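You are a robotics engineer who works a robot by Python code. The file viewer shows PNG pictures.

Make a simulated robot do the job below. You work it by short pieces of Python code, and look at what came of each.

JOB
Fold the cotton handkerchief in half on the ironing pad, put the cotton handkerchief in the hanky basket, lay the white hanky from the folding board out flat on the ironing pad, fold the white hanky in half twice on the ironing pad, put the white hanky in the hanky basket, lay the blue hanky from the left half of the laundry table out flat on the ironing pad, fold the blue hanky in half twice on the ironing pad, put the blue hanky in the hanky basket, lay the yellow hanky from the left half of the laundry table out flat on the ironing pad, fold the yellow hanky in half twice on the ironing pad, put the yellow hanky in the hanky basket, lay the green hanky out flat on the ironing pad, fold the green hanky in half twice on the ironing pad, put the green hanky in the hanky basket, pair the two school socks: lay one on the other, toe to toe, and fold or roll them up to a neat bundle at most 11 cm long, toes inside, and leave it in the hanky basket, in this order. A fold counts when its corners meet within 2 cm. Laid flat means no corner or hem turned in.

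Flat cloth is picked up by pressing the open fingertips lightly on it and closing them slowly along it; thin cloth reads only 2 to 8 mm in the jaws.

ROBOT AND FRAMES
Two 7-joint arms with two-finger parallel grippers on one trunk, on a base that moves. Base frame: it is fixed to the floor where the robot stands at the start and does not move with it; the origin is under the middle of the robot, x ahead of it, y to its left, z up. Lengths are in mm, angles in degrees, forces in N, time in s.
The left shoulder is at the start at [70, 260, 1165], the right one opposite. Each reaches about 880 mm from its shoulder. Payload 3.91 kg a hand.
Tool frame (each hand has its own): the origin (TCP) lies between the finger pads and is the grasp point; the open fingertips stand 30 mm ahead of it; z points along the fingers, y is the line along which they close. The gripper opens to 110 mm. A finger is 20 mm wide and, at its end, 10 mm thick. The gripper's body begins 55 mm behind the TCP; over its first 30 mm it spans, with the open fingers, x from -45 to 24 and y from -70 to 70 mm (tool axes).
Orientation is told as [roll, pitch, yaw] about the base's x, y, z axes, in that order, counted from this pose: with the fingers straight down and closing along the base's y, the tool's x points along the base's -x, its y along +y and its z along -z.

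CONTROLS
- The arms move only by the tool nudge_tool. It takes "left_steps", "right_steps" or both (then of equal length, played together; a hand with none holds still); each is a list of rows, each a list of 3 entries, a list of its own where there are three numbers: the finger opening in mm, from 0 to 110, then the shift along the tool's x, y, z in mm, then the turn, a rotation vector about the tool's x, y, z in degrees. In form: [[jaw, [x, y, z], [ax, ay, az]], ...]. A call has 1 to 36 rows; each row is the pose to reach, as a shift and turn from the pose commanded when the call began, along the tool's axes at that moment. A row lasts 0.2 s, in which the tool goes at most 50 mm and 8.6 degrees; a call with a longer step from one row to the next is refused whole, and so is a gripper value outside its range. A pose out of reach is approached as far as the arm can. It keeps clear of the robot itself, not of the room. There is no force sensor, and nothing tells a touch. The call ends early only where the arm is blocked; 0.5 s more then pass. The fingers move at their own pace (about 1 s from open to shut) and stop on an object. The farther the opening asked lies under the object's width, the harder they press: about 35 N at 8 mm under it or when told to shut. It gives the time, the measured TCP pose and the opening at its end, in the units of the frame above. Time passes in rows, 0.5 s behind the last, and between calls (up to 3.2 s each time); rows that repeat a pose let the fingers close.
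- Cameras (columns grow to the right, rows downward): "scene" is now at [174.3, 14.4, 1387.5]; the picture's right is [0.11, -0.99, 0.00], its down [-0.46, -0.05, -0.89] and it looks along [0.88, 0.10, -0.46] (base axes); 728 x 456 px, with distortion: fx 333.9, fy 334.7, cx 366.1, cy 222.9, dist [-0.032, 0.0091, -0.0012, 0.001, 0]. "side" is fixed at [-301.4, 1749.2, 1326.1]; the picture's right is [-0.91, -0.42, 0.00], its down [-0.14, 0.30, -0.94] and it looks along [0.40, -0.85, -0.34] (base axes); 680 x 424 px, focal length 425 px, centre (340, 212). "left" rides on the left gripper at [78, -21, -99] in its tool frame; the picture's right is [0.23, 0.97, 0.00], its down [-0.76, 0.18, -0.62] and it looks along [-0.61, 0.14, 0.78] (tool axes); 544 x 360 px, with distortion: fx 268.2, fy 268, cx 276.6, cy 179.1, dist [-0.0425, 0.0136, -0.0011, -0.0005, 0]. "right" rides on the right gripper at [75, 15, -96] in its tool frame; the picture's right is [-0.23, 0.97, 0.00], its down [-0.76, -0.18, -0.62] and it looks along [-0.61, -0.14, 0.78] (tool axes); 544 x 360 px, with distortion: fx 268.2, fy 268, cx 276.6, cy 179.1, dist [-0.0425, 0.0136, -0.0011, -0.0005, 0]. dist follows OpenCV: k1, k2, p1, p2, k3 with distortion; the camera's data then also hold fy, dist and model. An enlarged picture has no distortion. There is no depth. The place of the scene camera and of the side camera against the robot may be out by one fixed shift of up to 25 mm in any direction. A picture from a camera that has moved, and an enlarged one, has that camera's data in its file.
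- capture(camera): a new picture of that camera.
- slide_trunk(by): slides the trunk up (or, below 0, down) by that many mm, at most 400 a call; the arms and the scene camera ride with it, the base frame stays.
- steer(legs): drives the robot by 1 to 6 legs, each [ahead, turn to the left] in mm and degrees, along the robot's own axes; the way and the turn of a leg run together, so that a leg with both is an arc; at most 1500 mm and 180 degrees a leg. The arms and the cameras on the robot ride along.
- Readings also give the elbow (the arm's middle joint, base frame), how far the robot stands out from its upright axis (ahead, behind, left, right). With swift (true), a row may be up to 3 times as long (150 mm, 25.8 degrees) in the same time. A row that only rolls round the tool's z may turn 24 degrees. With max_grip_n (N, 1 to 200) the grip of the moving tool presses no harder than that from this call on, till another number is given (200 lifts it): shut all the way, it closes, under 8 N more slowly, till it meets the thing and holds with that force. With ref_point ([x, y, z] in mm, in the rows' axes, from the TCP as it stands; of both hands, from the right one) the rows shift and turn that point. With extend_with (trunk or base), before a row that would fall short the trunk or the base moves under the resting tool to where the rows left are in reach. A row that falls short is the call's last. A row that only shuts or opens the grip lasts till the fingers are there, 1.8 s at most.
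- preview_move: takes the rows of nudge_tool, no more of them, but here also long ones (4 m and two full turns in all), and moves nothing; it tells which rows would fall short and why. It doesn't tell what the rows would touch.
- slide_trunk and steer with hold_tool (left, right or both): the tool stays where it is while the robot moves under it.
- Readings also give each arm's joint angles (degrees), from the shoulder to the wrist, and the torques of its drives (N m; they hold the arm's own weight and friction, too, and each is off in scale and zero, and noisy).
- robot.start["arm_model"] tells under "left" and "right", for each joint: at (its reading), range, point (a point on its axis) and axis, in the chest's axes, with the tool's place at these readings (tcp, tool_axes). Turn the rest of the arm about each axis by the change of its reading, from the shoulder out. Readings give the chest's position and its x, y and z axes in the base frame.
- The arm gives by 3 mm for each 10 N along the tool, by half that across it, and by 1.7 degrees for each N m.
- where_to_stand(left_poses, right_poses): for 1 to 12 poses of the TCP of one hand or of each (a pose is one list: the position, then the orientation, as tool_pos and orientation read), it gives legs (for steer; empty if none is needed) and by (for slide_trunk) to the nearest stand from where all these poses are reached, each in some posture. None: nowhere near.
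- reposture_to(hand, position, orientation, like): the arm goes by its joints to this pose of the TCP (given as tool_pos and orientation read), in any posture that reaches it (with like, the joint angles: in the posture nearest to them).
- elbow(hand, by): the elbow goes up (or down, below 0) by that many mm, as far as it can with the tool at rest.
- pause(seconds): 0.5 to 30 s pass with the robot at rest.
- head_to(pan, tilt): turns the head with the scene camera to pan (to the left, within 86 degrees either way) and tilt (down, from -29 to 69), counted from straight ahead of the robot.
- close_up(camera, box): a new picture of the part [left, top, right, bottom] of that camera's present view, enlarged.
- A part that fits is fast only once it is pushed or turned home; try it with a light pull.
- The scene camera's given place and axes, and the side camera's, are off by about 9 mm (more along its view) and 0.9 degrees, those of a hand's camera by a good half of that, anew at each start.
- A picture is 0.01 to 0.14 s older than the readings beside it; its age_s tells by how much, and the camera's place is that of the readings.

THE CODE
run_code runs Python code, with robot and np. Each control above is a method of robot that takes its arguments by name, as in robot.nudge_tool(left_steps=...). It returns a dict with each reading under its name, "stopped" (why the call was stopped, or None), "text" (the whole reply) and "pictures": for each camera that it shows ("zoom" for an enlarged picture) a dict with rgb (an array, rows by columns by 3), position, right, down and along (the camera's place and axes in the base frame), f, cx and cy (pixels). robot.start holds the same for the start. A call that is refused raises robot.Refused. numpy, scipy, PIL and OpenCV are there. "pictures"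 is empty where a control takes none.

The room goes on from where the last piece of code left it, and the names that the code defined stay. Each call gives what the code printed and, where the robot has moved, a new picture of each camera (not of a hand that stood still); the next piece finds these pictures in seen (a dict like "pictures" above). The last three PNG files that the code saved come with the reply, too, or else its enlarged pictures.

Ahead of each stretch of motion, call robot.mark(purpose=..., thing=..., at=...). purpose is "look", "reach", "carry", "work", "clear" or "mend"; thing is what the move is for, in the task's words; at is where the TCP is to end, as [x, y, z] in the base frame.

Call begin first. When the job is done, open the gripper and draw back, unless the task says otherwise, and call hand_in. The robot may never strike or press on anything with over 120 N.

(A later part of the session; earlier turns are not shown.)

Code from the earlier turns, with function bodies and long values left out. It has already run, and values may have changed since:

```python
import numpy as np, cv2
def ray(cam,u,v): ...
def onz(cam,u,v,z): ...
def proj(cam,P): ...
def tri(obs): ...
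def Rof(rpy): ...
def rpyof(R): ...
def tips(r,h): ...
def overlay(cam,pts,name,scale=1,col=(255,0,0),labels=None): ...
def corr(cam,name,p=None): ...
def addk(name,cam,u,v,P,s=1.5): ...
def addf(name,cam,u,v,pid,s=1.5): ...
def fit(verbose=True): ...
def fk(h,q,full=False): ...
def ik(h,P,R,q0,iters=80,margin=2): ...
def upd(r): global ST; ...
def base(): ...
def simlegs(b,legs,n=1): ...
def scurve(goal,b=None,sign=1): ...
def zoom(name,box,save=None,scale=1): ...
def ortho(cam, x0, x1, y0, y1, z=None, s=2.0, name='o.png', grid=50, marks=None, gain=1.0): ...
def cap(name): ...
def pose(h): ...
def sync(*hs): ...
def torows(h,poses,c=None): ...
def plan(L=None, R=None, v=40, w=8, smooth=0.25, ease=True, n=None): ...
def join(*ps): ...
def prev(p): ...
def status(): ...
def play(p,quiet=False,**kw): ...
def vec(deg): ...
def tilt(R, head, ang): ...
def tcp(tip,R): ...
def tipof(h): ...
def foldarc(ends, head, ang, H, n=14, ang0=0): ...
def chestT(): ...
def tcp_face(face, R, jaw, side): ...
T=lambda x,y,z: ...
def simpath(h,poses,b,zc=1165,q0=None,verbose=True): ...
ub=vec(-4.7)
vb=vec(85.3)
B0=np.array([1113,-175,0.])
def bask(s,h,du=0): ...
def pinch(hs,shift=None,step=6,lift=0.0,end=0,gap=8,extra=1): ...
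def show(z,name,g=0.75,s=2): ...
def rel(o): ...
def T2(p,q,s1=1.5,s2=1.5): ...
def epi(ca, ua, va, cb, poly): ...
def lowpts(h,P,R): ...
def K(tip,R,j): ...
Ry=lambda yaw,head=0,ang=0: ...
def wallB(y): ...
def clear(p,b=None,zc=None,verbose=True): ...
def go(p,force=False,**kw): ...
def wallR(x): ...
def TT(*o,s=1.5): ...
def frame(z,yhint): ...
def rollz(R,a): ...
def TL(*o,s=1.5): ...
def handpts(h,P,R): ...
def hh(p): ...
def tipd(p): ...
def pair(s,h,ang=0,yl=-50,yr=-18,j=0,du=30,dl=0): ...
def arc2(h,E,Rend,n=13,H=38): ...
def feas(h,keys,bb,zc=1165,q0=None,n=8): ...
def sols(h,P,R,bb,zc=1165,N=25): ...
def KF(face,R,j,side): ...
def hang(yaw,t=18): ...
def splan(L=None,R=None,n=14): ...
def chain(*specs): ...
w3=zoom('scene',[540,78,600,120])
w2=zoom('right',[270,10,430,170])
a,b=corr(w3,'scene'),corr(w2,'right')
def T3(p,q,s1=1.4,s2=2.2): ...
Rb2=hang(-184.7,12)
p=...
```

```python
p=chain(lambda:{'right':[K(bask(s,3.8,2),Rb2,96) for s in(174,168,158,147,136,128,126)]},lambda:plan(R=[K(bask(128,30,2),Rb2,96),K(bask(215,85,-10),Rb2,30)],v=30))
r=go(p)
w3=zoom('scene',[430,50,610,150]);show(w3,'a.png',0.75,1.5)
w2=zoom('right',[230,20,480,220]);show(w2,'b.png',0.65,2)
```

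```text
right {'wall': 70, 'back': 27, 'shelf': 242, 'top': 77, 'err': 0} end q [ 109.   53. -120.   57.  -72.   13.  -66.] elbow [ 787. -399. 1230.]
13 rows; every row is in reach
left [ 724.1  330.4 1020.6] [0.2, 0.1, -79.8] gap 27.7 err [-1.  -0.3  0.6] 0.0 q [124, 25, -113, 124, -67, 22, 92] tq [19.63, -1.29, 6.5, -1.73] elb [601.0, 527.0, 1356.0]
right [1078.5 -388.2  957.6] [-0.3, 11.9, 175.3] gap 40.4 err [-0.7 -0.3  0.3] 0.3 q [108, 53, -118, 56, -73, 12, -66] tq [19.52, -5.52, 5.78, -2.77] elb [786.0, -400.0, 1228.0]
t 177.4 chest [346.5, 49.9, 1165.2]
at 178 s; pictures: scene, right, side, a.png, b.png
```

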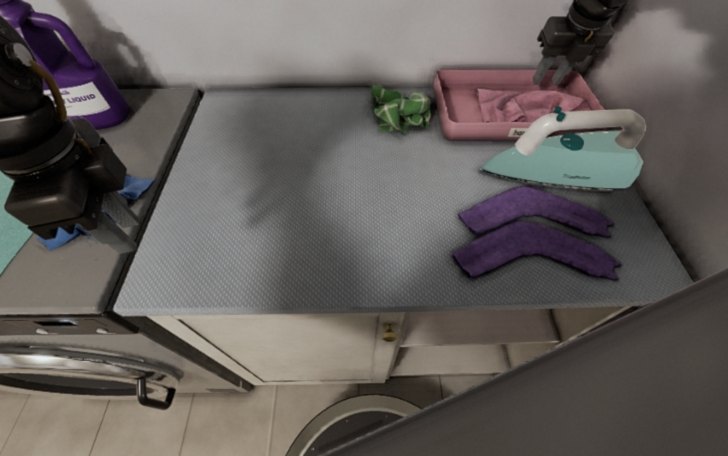

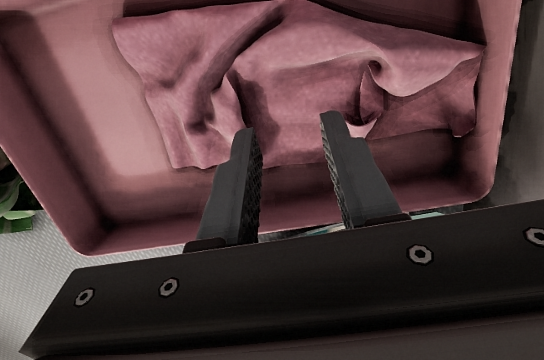

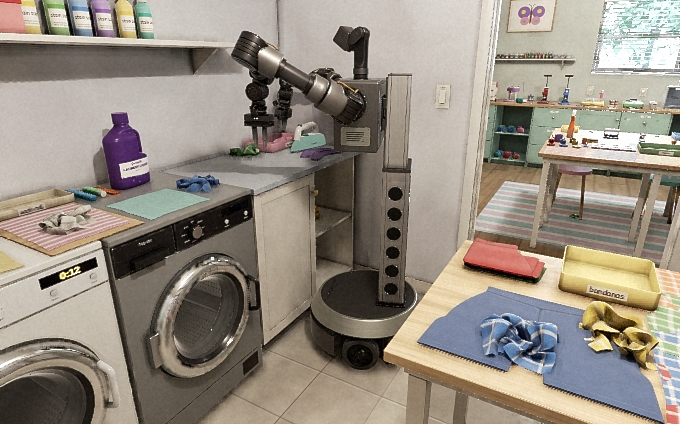

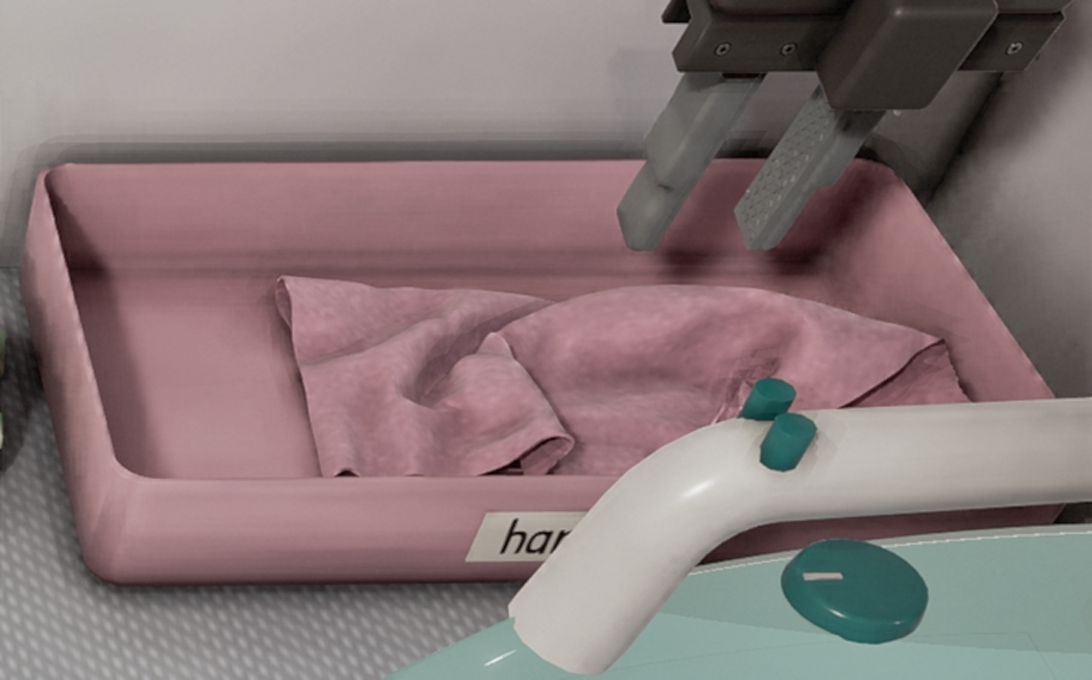

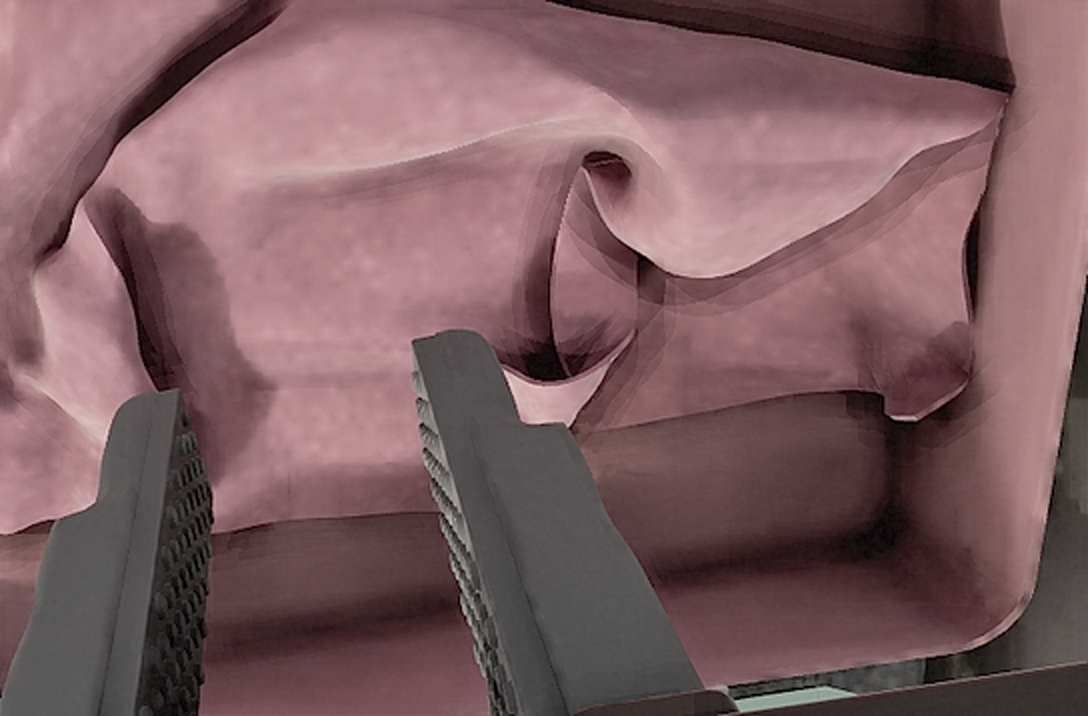

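```python
b=corr(w2,'right')
for q in((505,370),(555,385),(635,330),(575,428),(590,160),(910,420),(970,375),(1005,100)):print(q,[onz(b,q[0]/2,q[1]/2,z).round() for z in(848,862,875)])
p=plan(R=[K([1062,-428,905],hang(-184.7,14),40)],v=25)
r=go(p)
w2=zoom('right',[170,10,470,210]);show(w2,'b.png',0.65,2)
w3=zoom('scene',[520,75,600,125]);show(w3,'a.png',0.7,1.3)
```

```text
(505, 370) [array([1059., -429.,  848.]), array([1063., -427.,  862.]), array([1067., -425.,  875.])]
(555, 385) [array([1052., -439.,  848.]), array([1057., -436.,  862.]), array([1062., -434.,  875.])]
(635, 330) [array([1059., -458.,  848.]), array([1064., -454.,  862.]), array([1068., -450.,  875.])]
(575, 428) [array([1041., -441.,  848.]), array([1046., -439.,  862.]), array([1051., -436.,  875.])]
(590, 160) [array([1097., -453.,  848.]), array([1099., -450.,  862.]), array([1101., -447.,  875.])]
(910, 420) [array([1021., -514.,  848.]), array([1028., -507.,  862.]), array([1034., -500.,  875.])]
(970, 375) [array([1028., -527.,  848.]), array([1035., -519.,  862.]), array([1041., -511.,  875.])]
(1005, 100) [array([1084., -532.,  848.]), array([1087., -523.,  862.]), array([1090., -515.,  875.])]
right {'wall': 25, 'back': 44, 'shelf': 283, 'top': 133, 'err': 0} end q [ 108.   61. -118.   64.  -70.    7.  -67.] elbow [ 756. -441. 1213.]
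4 rows; every row is in reach
Traceback (most recent call last):
  File "code114", line 5, in <module>
    r=go(p)
  File "code51", line 24, in go
    raise RuntimeError('not played')
RuntimeError: not played
at 178 s; pictures: scene, side
```

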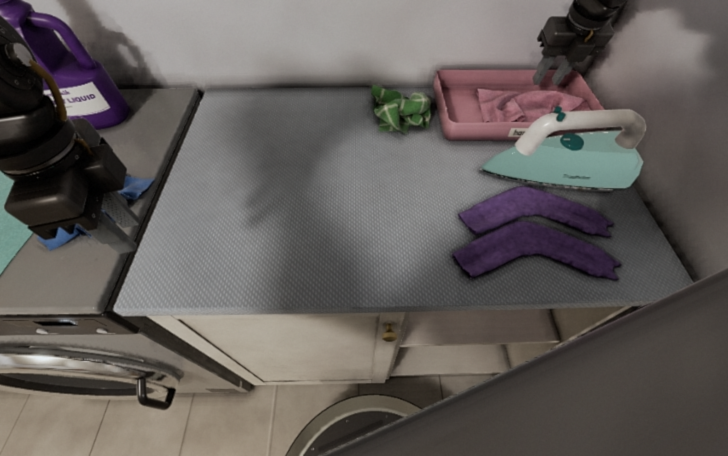

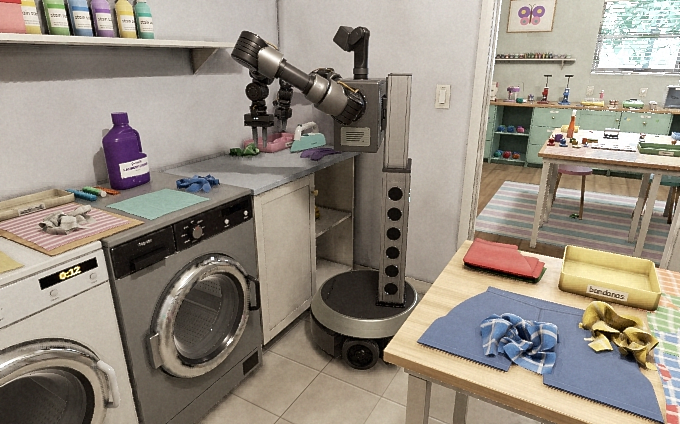

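```python
Rl=tilt(hang(-184.7,10),-94.7,18)
pp=plan(R=[K([1062,-428,905],Rl,40),K([1062,-428,855],Rl,40),K([1035,-500,870],Rl,10)],v=15,w=4);clear(pp)
p=plan(R=[K([1064,-428,903],Rl,40)],v=25,w=6)
r=go(p)
w2=zoom('right',[170,10,470,210]);show(w2,'b.png',0.65,2)
w3=zoom('scene',[520,75,600,125]);show(w3,'a.png',0.7,1.3)
```

```text
right {'wall': 13, 'back': 41, 'shelf': 262, 'top': 65, 'err': 0} end q [ 105.   59. -126.   63.  -71.   -3.  -69.] elbow [ 766. -432. 1205.]
right {'wall': 70, 'back': 41, 'shelf': 262, 'top': 110, 'err': 0} end q [ 107.   51. -124.   62.  -77.   -2.  -62.] elbow [ 796. -387. 1223.]
5 rows; every row is in reach
left [ 723.9  330.2 1020.7] [0.2, 0.1, -79.8] gap 27.7 err [-1.2 -0.5  0.7] 0.0 q [124, 25, -113, 124, -67, 22, 92] tq [19.6, -0.87, 5.98, -2.55] elb [601.0, 527.0, 1356.0]
right [1058.4 -418.5  931.2] [18.1, 9.7, 178.4] gap 40.4 err [-1.2 -0.   0.1] 0.2 q [108, 51, -126, 63, -76, -1, -61] tq [20.55, -6.49, 5.53, -3.28] elb [794.0, -389.0, 1227.0]
t 179.1 chest [346.3, 49.6, 1165.4]
at 179 s; pictures: scene, right, side, b.png, a.png
```

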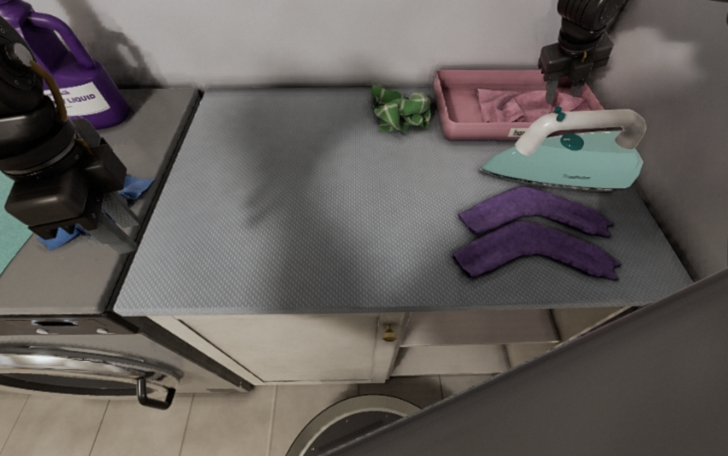

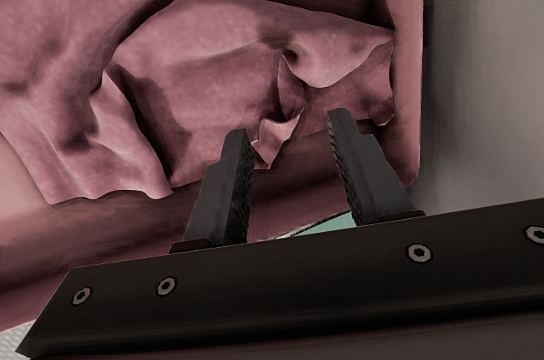

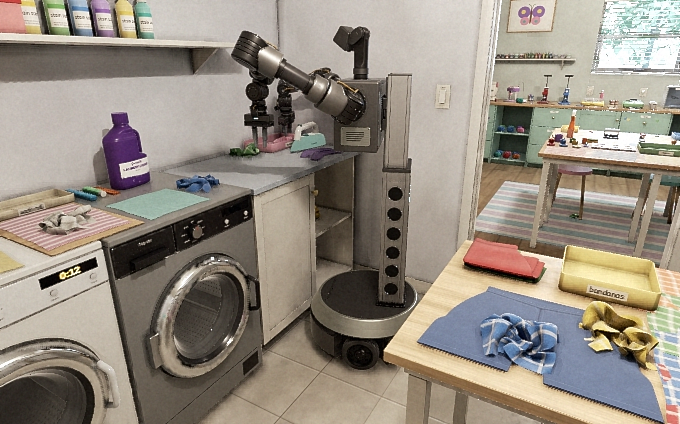

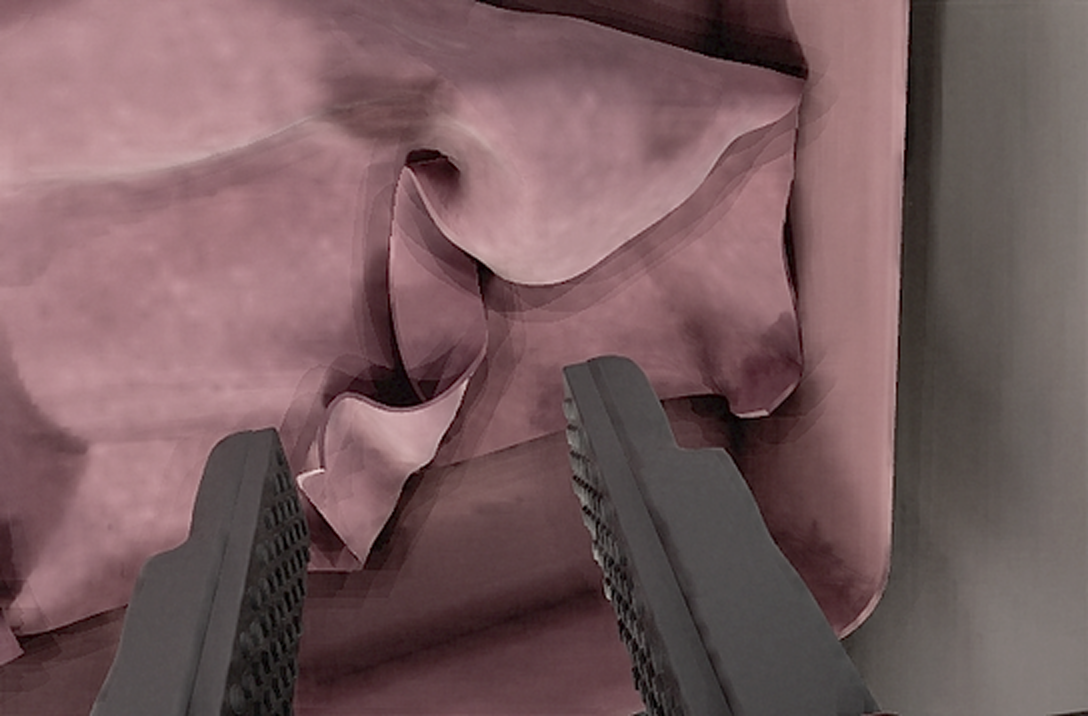

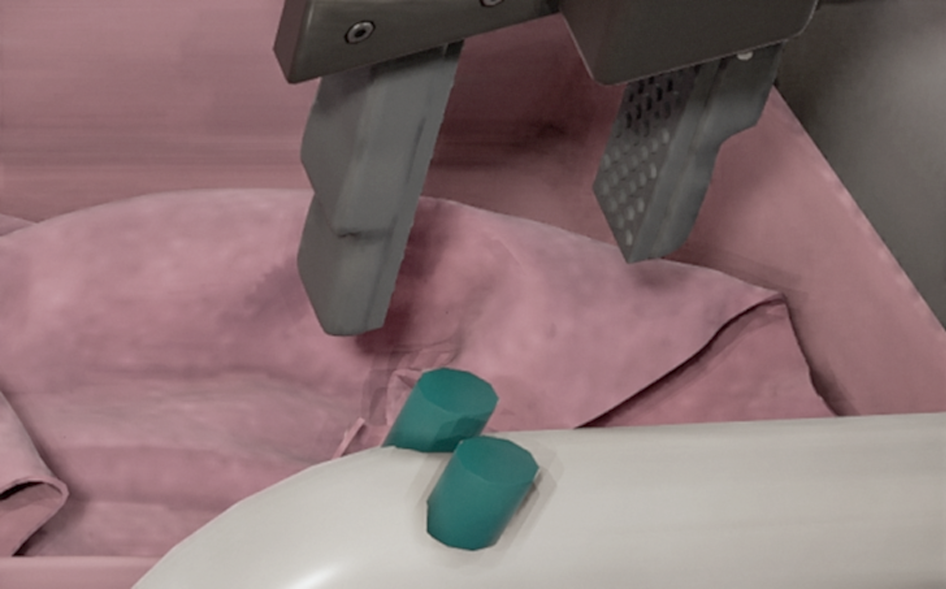

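```python
status()
s=cap('scene'); r=cap('right')
show(s,'s.png'); show(r,'r.png')
```

```text
left [ 723.9  330.2 1020.7] [0.2, 0.1, -79.8] gap 27.7 err [-1.2 -0.5  0.7] 0.0 q [124, 25, -113, 124, -67, 22, 92] tq [19.6, -0.87, 5.98, -2.55] elb [601.0, 527.0, 1356.0]
right [1058.4 -418.5  931.2] [18.1, 9.7, 178.4] gap 40.4 err [-1.2 -0.   0.1] 0.2 q [108, 51, -126, 63, -76, -1, -61] tq [20.55, -6.49, 5.53, -3.28] elb [794.0, -389.0, 1227.0]
t 179.1 chest [346.3, 49.6, 1165.4]
at 179 s; pictures: s.png, r.png
```

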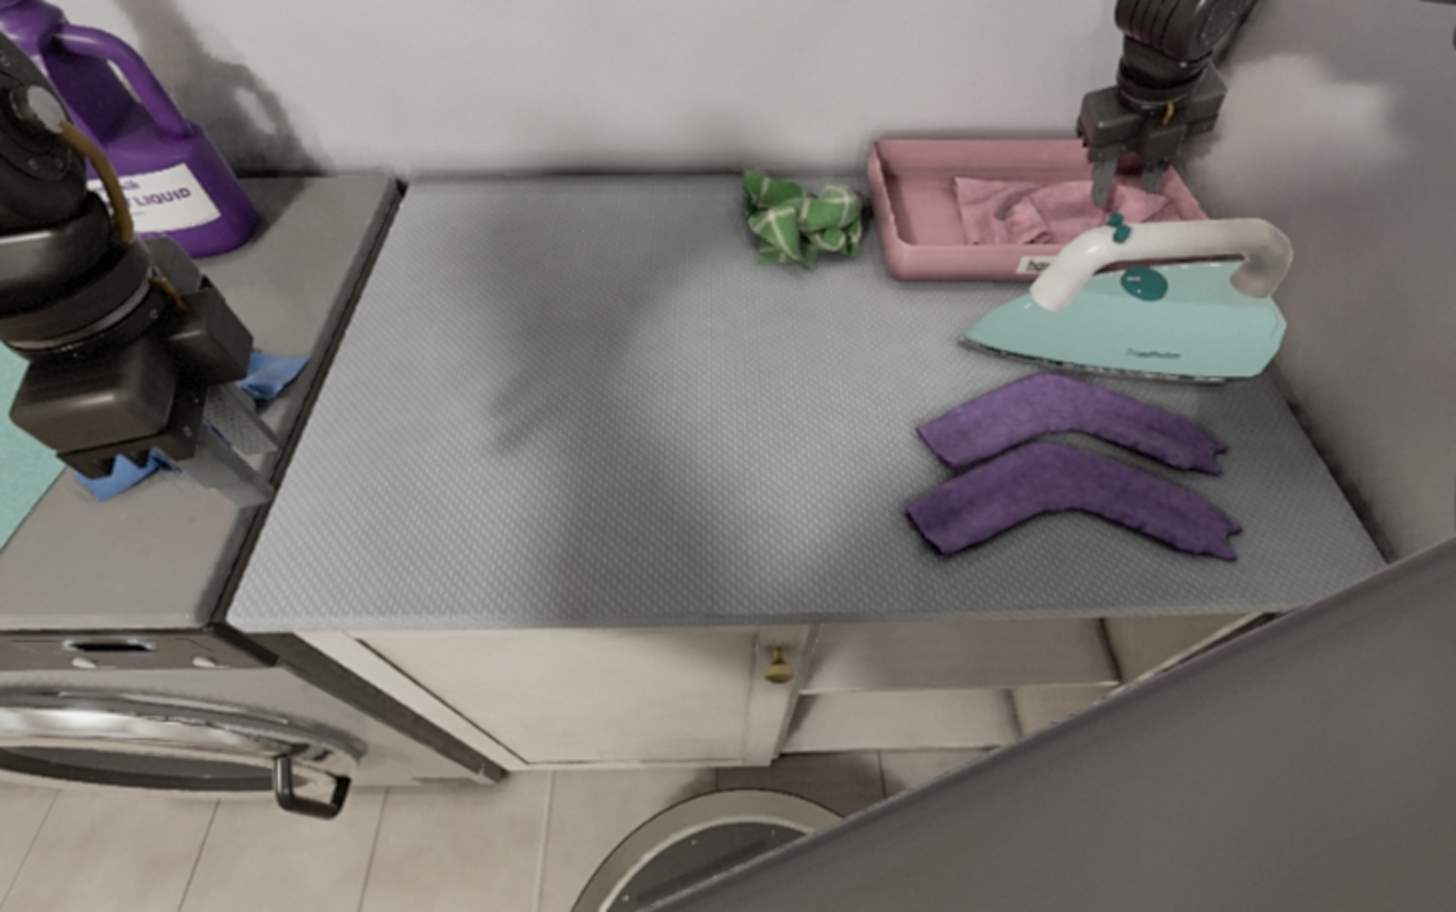

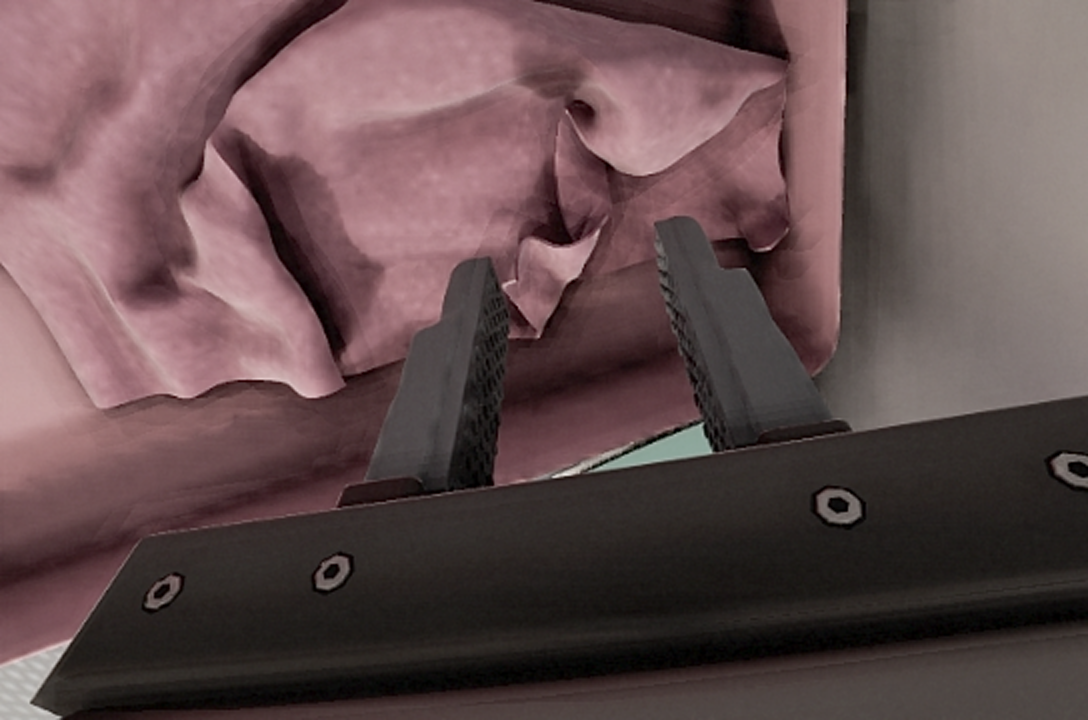

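```python
zr=corr(zoom('right',[200,20,420,200]),'right'); show(zr,'zr.png',0.7,2)
zs=corr(zoom('scene',[460,55,620,150]),'scene'); show(zs,'zs.png',0.8,2)
zd=zoom('side',[0,0,680,424]); show(zd,'zd.png',0.8,2)
print(zr['rgb'].shape,zs['rgb'].shape)
```

```text
(358, 544, 3) (453, 728, 3)
at 179 s; pictures: zr.png, zs.png, zd.png
```

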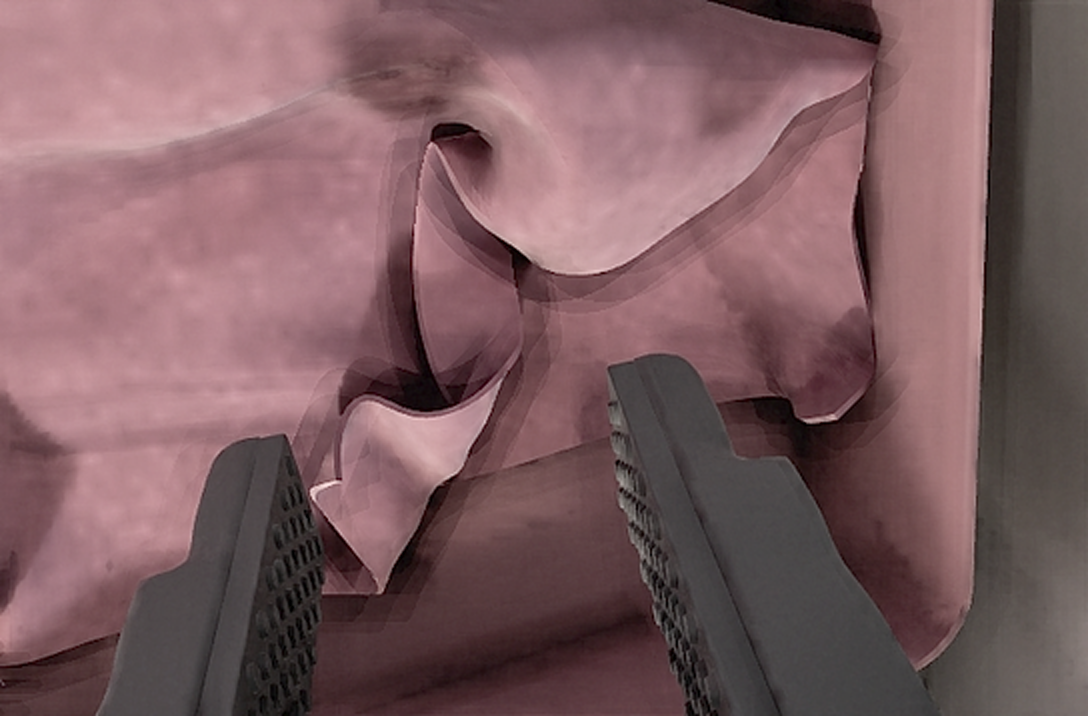

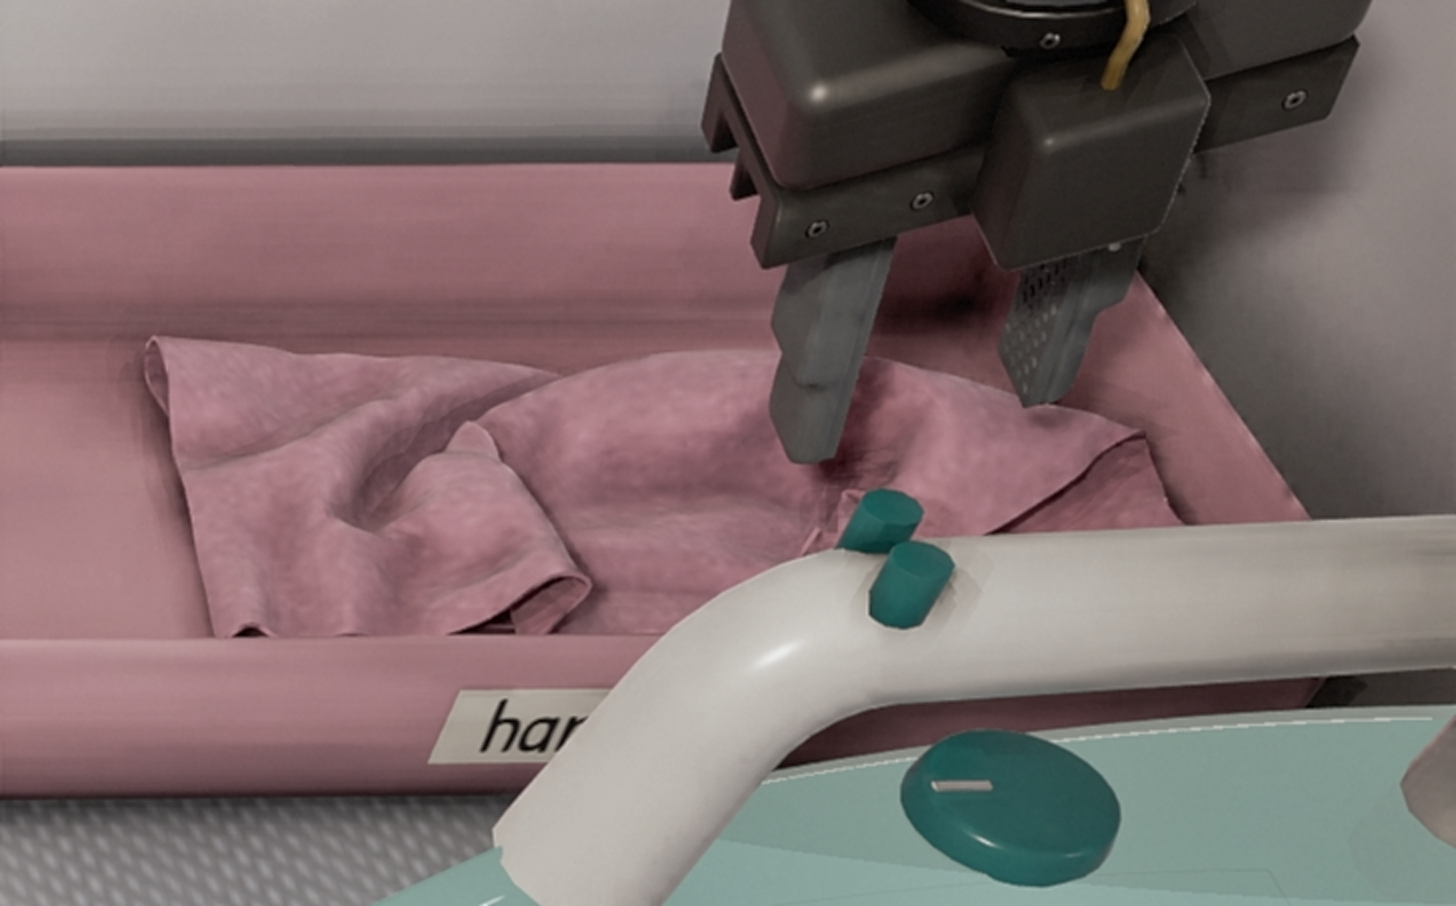

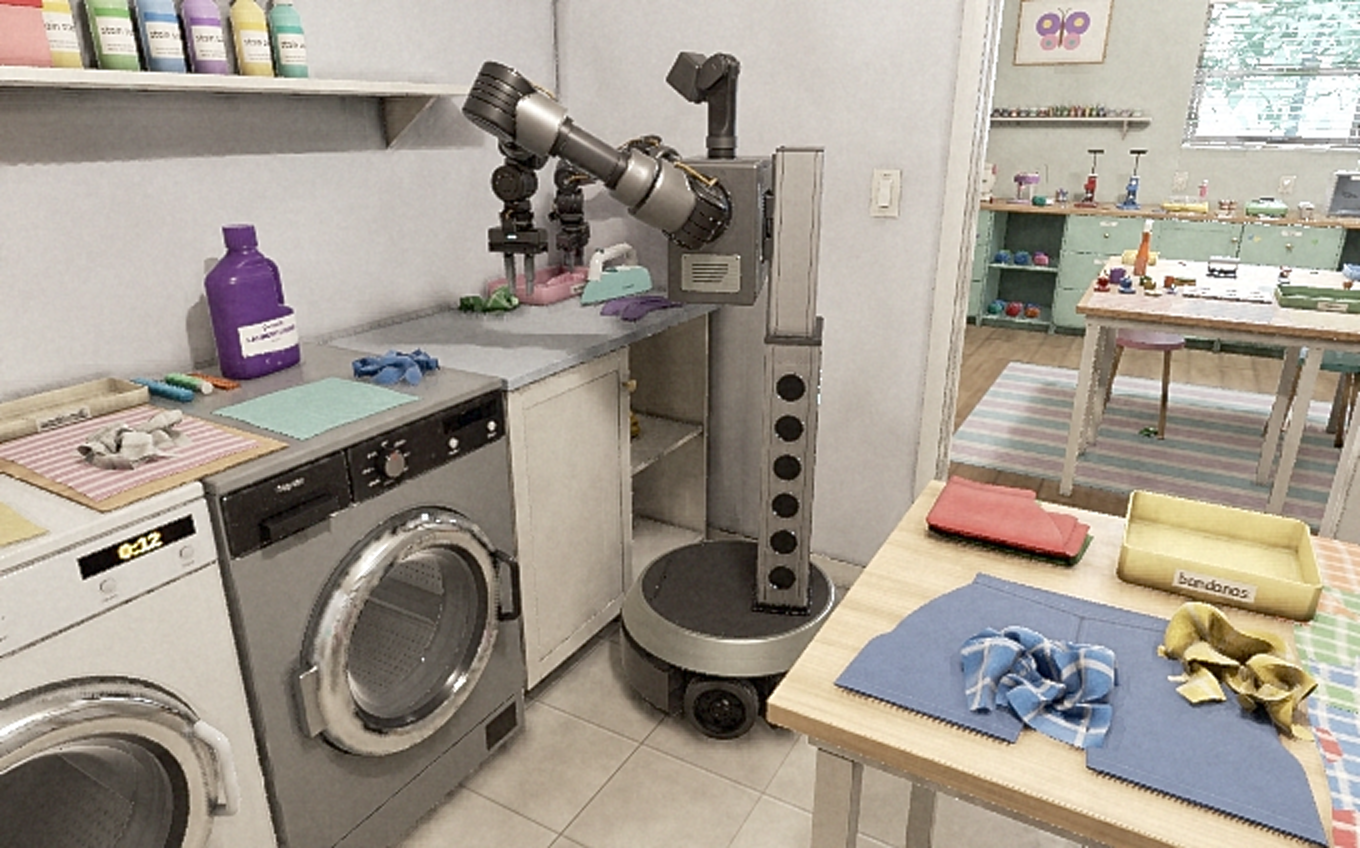

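```python
print(tri([(zr,432/2,143/2),(zs,845/2,491/2)]))
print(tri([(zr,365/2,395/2),(zs,818/2,527/2)]))
print(tri([(zr,877/2,45/2),(zs,1143/2,433/2)]))
for nm,(u,v) in dict(tip=(312,488),hinge=(380,592),hem1=(365,395),hem2=(500,385),hem3=(450,410),low=(825,420),lowedge=(530,460)).items():
    print(nm,[onz(zr,u/2,v/2,z).round(0).tolist() for z in(846,855,865,875)])
print(base(),B0,ub,vb)
for s_ in (0,100,200,300,340): print(s_,bask(s_,0))
print(zr['position'],tipof('right'))
```

```text
(array([1097.8, -448.9,  855.1]), [1.3, 1.3])
(array([1068.1, -423.2,  867.4]), [2.1, 2.1])
(array([1090.1, -515.8,  873.6]), [0.5, 0.5])
tip [[1049.0, -413.0, 846.0], [1052.0, -413.0, 855.0], [1055.0, -412.0, 865.0], [1059.0, -411.0, 875.0]]
hinge [[1024.0, -419.0, 846.0], [1028.0, -418.0, 855.0], [1033.0, -417.0, 865.0], [1037.0, -416.0, 875.0]]
hem1 [[1061.0, -428.0, 846.0], [1064.0, -427.0, 855.0], [1066.0, -425.0, 865.0], [1069.0, -424.0, 875.0]]
hem2 [[1053.0, -453.0, 846.0], [1056.0, -450.0, 855.0], [1059.0, -448.0, 865.0], [1063.0, -445.0, 875.0]]
hem3 [[1053.0, -443.0, 846.0], [1055.0, -440.0, 855.0], [1059.0, -438.0, 865.0], [1062.0, -436.0, 875.0]]
low [[1021.0, -518.0, 846.0], [1025.0, -512.0, 855.0], [1030.0, -506.0, 865.0], [1035.0, -499.0, 875.0]]
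lowedge [[1037.0, -455.0, 846.0], [1041.0, -452.0, 855.0], [1045.0, -449.0, 865.0], [1049.0, -446.0, 875.0]]
[346.3         49.6         14.89229484] [1113. -175.    0.] [ 0.99663739 -0.08193851  0.        ] [0.08193851 0.99663739 0.        ]
0 [1113. -175.  843.]
100 [1104.80614914 -274.66373868  843.        ]
200 [1096.61229827 -374.32747736  843.        ]
300 [1088.41844741 -473.99121605  843.        ]
340 [1085.14090707 -513.85671152  843.        ]
[1112.03486363 -399.58370028 1030.63894344] [1064. -428.  903.]
at 179 s; pictures: none, as the robot has not moved
```

```python
for fw,ln in [(10,18),(10,25),(10,32),(5,25),(15,25),(18,18),(18,28),(0,30)]:
    R_=tilt(hang(-184.7,fw),-94.7,ln)
    p=plan(R=[KF([1050,-402,849.5],R_,40,+1),K([1046,-437,856],R_,0),K([1033,-497,862],R_,0)],v=15)
    print(fw,ln,R_[:,1].round(2),end=' ');clear(p)
```

```text
10 18 [-0.08 -0.95  0.31] right {'wall': 16, 'back': 54, 'shelf': 262, 'top': 53, 'err': 0} end q [ 105.   59. -128.   64.  -69.   -3.  -67.] elbow [ 766. -432. 1204.]
10 25 [-0.07 -0.9   0.42] right {'wall': 28, 'back': 54, 'shelf': 258, 'top': 40, 'err': 0} end q [ 105.   57. -130.   66.  -71.   -8.  -63.] elbow [ 777. -418. 1205.]
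10 32 [-0.07 -0.85  0.53] right {'wall': 40, 'back': 54, 'shelf': 254, 'top': 26, 'err': 0} end q [ 104.   53. -132.   67.  -73.  -13.  -59.] elbow [ 790. -401. 1203.]
5 25 [-0.07 -0.9   0.42] right {'wall': 30, 'back': 52, 'shelf': 256, 'top': 44, 'err': 0} end q [ 103.   52. -131.   57.  -74.   -2.  -66.] elbow [ 796. -393. 1201.]
15 25 [-0.07 -0.9   0.42] right {'wall': 26, 'back': 55, 'shelf': 260, 'top': 35, 'err': 0} end q [ 106.   61. -129.   73.  -68.  -14.  -61.] elbow [ 759. -439. 1205.]
18 18 [-0.08 -0.95  0.31] right {'wall': 0, 'back': 56, 'shelf': 263, 'top': 45, 'err': 0} end q [ 107.   66. -126.   75.  -64.  -12.  -65.] elbow [ 734. -464. 1200.]
18 28 [-0.07 -0.88  0.47] right {'wall': 22, 'back': 56, 'shelf': 260, 'top': 26, 'err': 0} end q [ 107.   62. -130.   77.  -67.  -20.  -59.] elbow [ 755. -443. 1204.]
0 30 [-0.07 -0.86  0.5 ] right {'wall': 41, 'back': 44, 'shelf': 251, 'top': 38, 'err': 0} end q [  99.   44. -134.   46.  -78.    2.  -68.] elbow [ 821. -351. 1188.]
at 179 s; pictures: none, as the robot has not moved
```

```python
Rm=tilt(hang(-184.7,5),-94.7,27)
robot.mark(purpose='mend',thing='cotton handkerchief',at=tcp([1046,-439,854],Rm).round().tolist())
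a=np.array([1049,-401,852.5]);b=np.array([1045,-439,853.5])
p=chain(lambda:plan(R=[KF(a+[0,0,14],Rm,44,-1),KF(a,Rm,44,-1)],v=20),
        lambda:{'right':[KF(a+(b-a)*t,Rm,44*(1-t) if t<1 else 0,-1) for t in (0.15,0.3,0.45,0.6,0.75,0.9,1,1,1)]})
go(p,force=True)
zr=corr(zoom('right',[170,60,470,260]),'right'); show(zr,'zr.png',0.7,2)
```

```text
right {'wall': 93, 'back': 53, 'shelf': 253, 'top': 50, 'err': 0} end q [ 100.   46. -129.   59.  -77.   -3.  -58.] elbow [ 817. -357. 1196.]
13 rows; every row is in reach
left [ 724.   330.2 1020.7] [0.2, 0.1, -79.8] gap 27.7 err [-1.1 -0.5  0.7] 0.0 q [124, 25, -113, 124, -67, 22, 92] tq [20.15, -0.41, 6.3, -2.56] elb [601.0, 527.0, 1356.0]
right [1042.  -425.7  879.9] [27.1, 4.6, 177.8] gap 1.8 err [-1.5 -0.4 -0.2] 0.3 q [100, 46, -128, 60, -77, -4, -58] tq [21.38, -3.39, 4.45, -3.19] elb [815.0, -360.0, 1196.0]
t 181.8 chest [346.3, 49.6, 1165.4]
at 182 s; pictures: scene, right, side, zr.png
```

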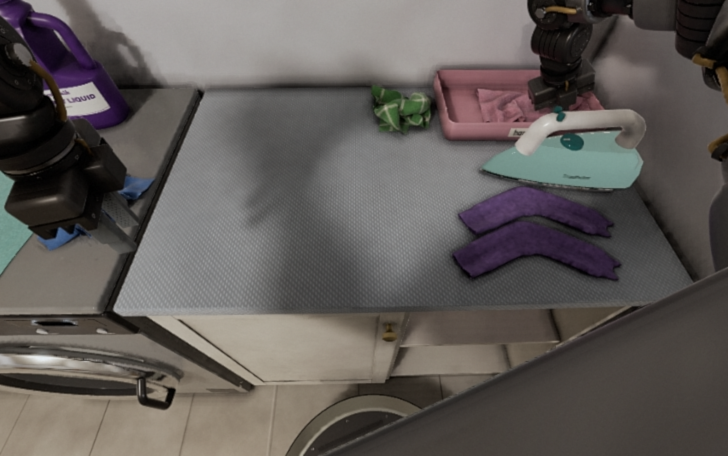

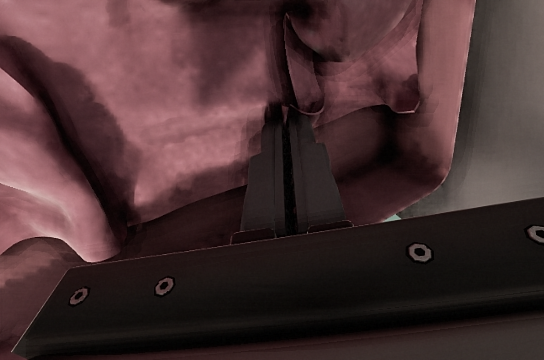

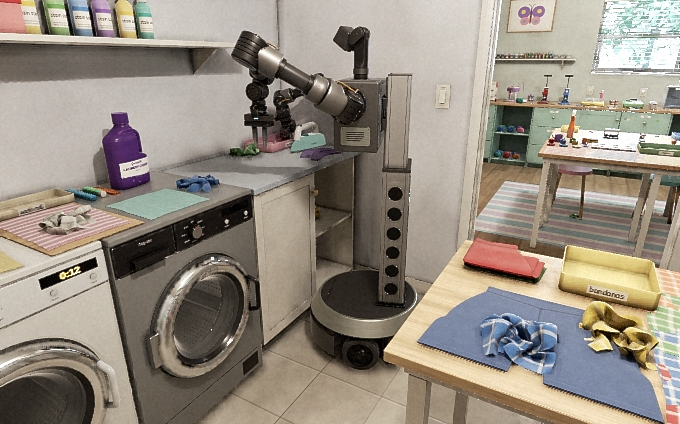

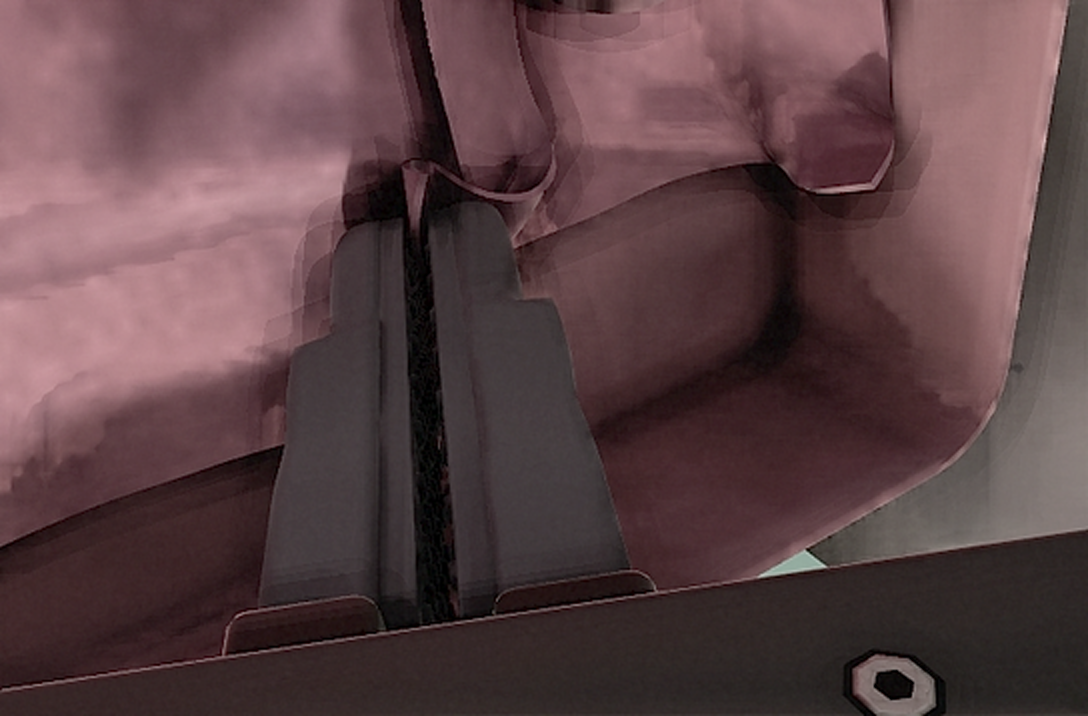

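```python
print([onz(zr,845/2,188/2,z).round(0).tolist() for z in(846,855,865,875)])
E=np.array([1037,-488,862.])
robot.mark(purpose='mend',thing='cotton handkerchief',at=tcp(E,Rm).round().tolist())
p=plan(R=[K([1042,-460,864],Rm,0),K(E,Rm,0)],v=10)
go(p,force=True)
zr=corr(zoom('right',[170,60,470,260]),'right'); show(zr,'zr.png',0.7,2)
zs=corr(zoom('scene',[460,55,620,150]),'scene'); show(zs,'zs.png',0.8,2)
```

```text
[[1016.0, -528.0, 846.0], [1022.0, -519.0, 855.0], [1030.0, -508.0, 865.0], [1037.0, -497.0, 875.0]]
right {'wall': 43, 'back': 58, 'shelf': 284, 'top': 52, 'err': 0} end q [ 102.   50. -130.   57.  -75.   -3.  -64.] elbow [ 802. -383. 1199.]
7 rows; every row is in reach
left [ 723.9  330.2 1020.7] [0.2, 0.1, -79.8] gap 27.7 err [-1.2 -0.5  0.7] 0.0 q [124, 25, -113, 124, -67, 22, 92] tq [19.97, -0.91, 6.78, -1.9] elb [601.0, 527.0, 1356.0]
right [1034.8 -474.5  888.8] [27.1, 4.6, 177.8] gap 1.8 err [-0.7 -0.2  0.2] 0.3 q [102, 50, -130, 57, -75, -4, -64] tq [20.04, -3.35, 4.02, -3.25] elb [801.0, -385.0, 1199.0]
t 183.6 chest [346.3, 49.7, 1165.3]
at 184 s; pictures: scene, right, side, zr.png, zs.png
```

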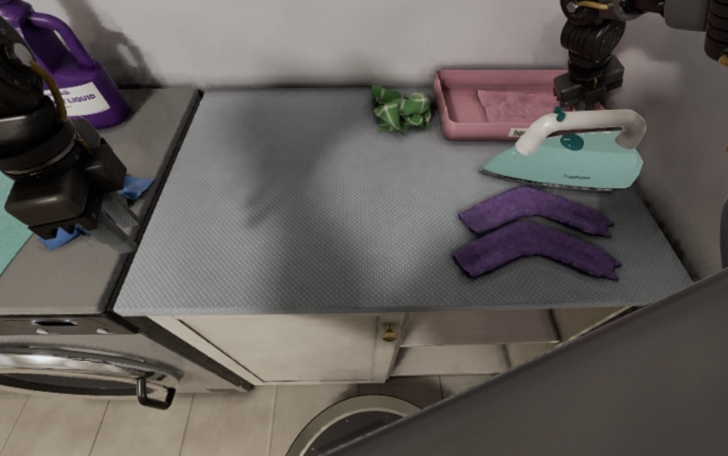

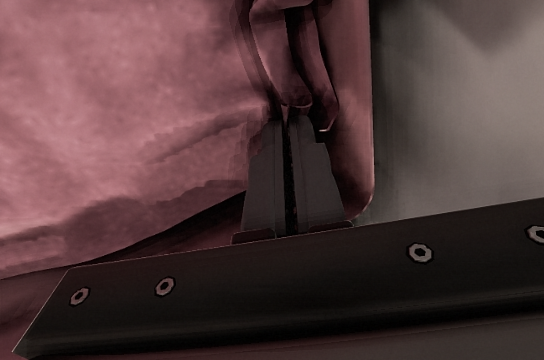

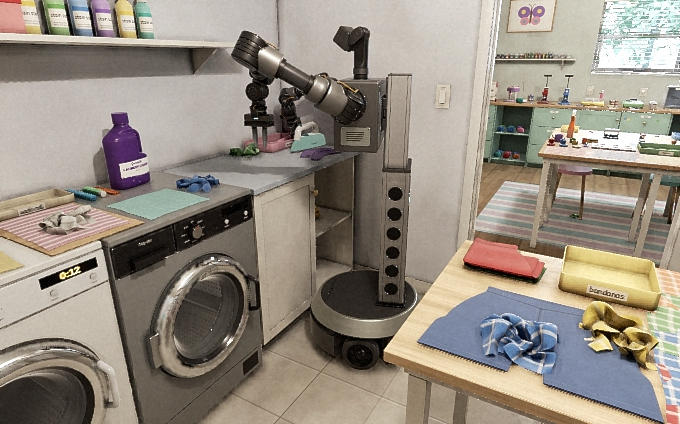

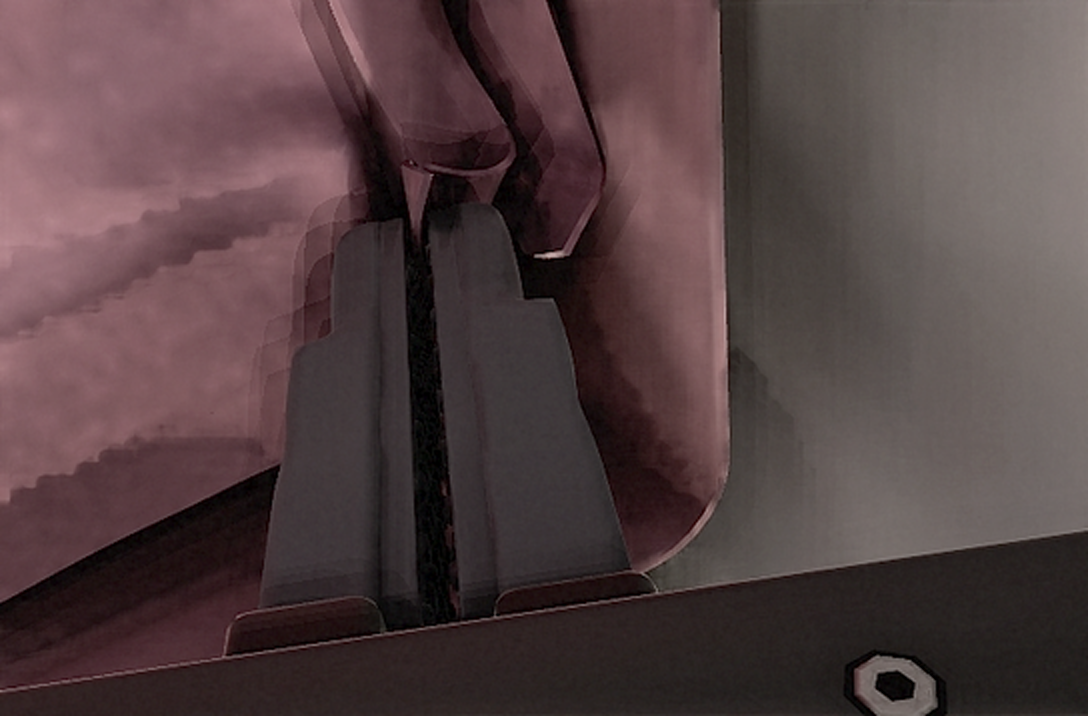

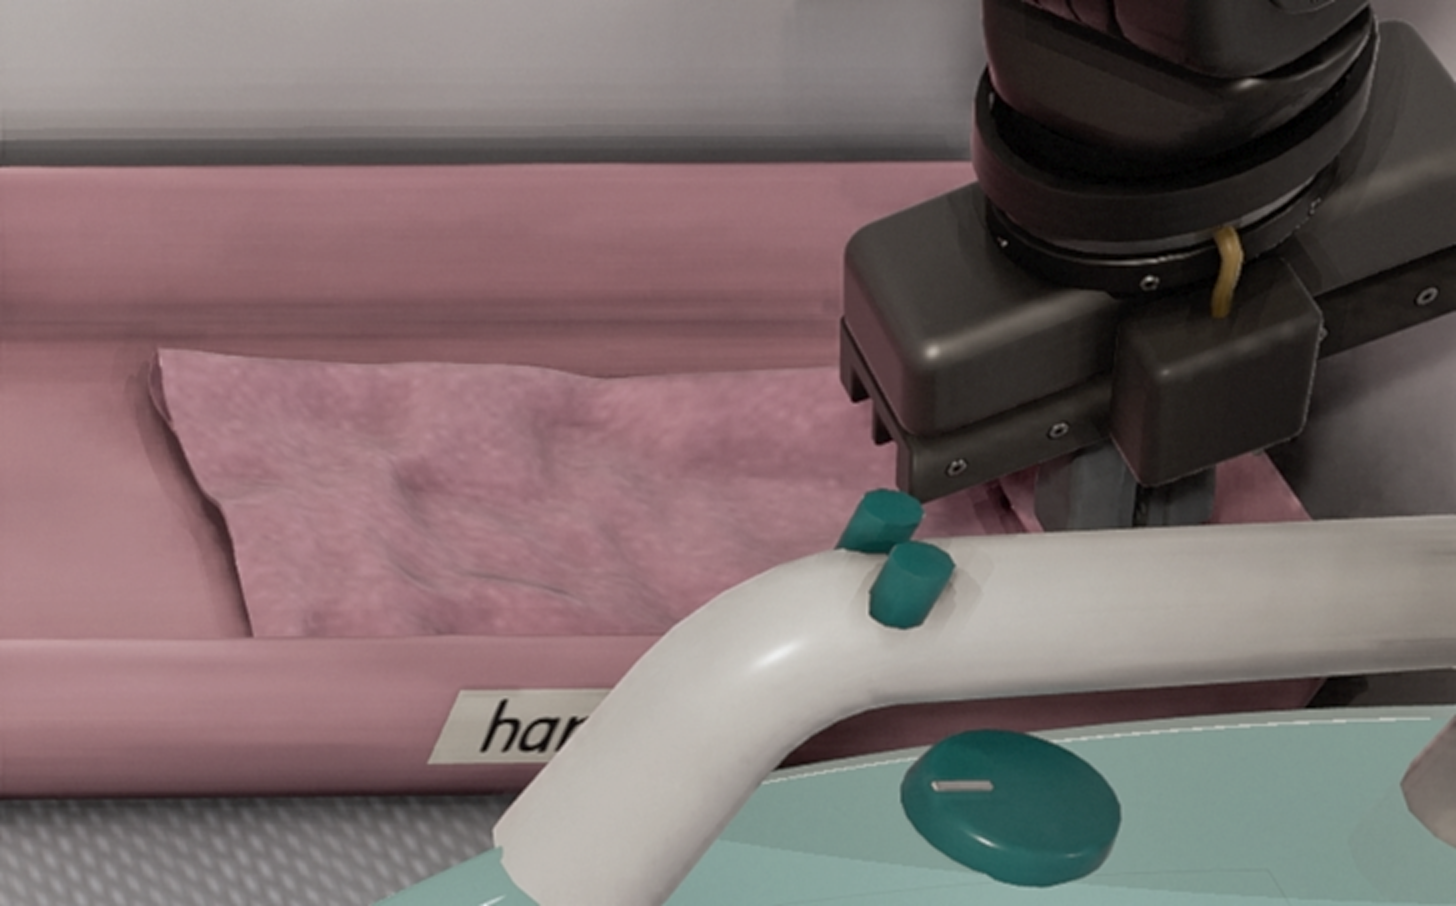

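```python
print([onz(zr,u/2,200/2,893).round(0).tolist() for u in (680,725)],[onz(zr,553/2,256/2,z).round(0).tolist() for z in(855,865,875)])
robot.mark(purpose='clear',thing='cotton handkerchief',at=tcp([1050,-440,945],Rm).round().tolist())
p=chain(lambda:{'right':[K([1037,-490,862],Rm,7),K([1036,-493,863],Rm,7),K([1034,-498,866],Rm,7),K([1033,-502,871],Rm,7),K([1033,-503,879],Rm,7)]},
        lambda:plan(R=[K([1038,-495,905],Rm,7),K([1065,-420,955],tilt(hang(-184.7,10),-94.7,15),30)],v=30))
go(p,force=True)
zr=corr(zoom('right',[100,0,500,265]),'right'); show(zr,'zr.png',0.7,2)
zs=corr(zoom('scene',[460,55,620,150]),'scene'); show(zs,'zs.png',0.8,2)
```

```text
[[1046.0, -510.0, 893.0], [1043.0, -517.0, 893.0]] [[1026.0, -513.0, 855.0], [1031.0, -508.0, 865.0], [1037.0, -502.0, 875.0]]
right {'wall': 28, 'back': 52, 'shelf': 235, 'top': 58, 'err': 0} end q [ 113.   50. -124.   60.  -81.    2.  -65.] elbow [ 790. -386. 1251.]
11 rows; every row is in reach
left [ 724.   330.2 1020.7] [0.2, 0.1, -79.8] gap 27.7 err [-1.1 -0.5  0.7] 0.0 q [124, 25, -113, 124, -67, 22, 92] tq [19.44, -1.02, 6.87, -2.21] elb [601.0, 527.0, 1355.0]
right [1059.5 -412.2  984. ] [15.2, 9.5, 177.9] gap 30.0 err [-0.9 -0.2  0.5] 0.2 q [114, 50, -126, 61, -80, 4, -64] tq [20.72, -6.69, 5.52, -3.03] elb [789.0, -386.0, 1254.0]
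t 186.5 chest [346.3, 49.6, 1164.5]
at 187 s; pictures: scene, right, side, zr.png, zs.png
```

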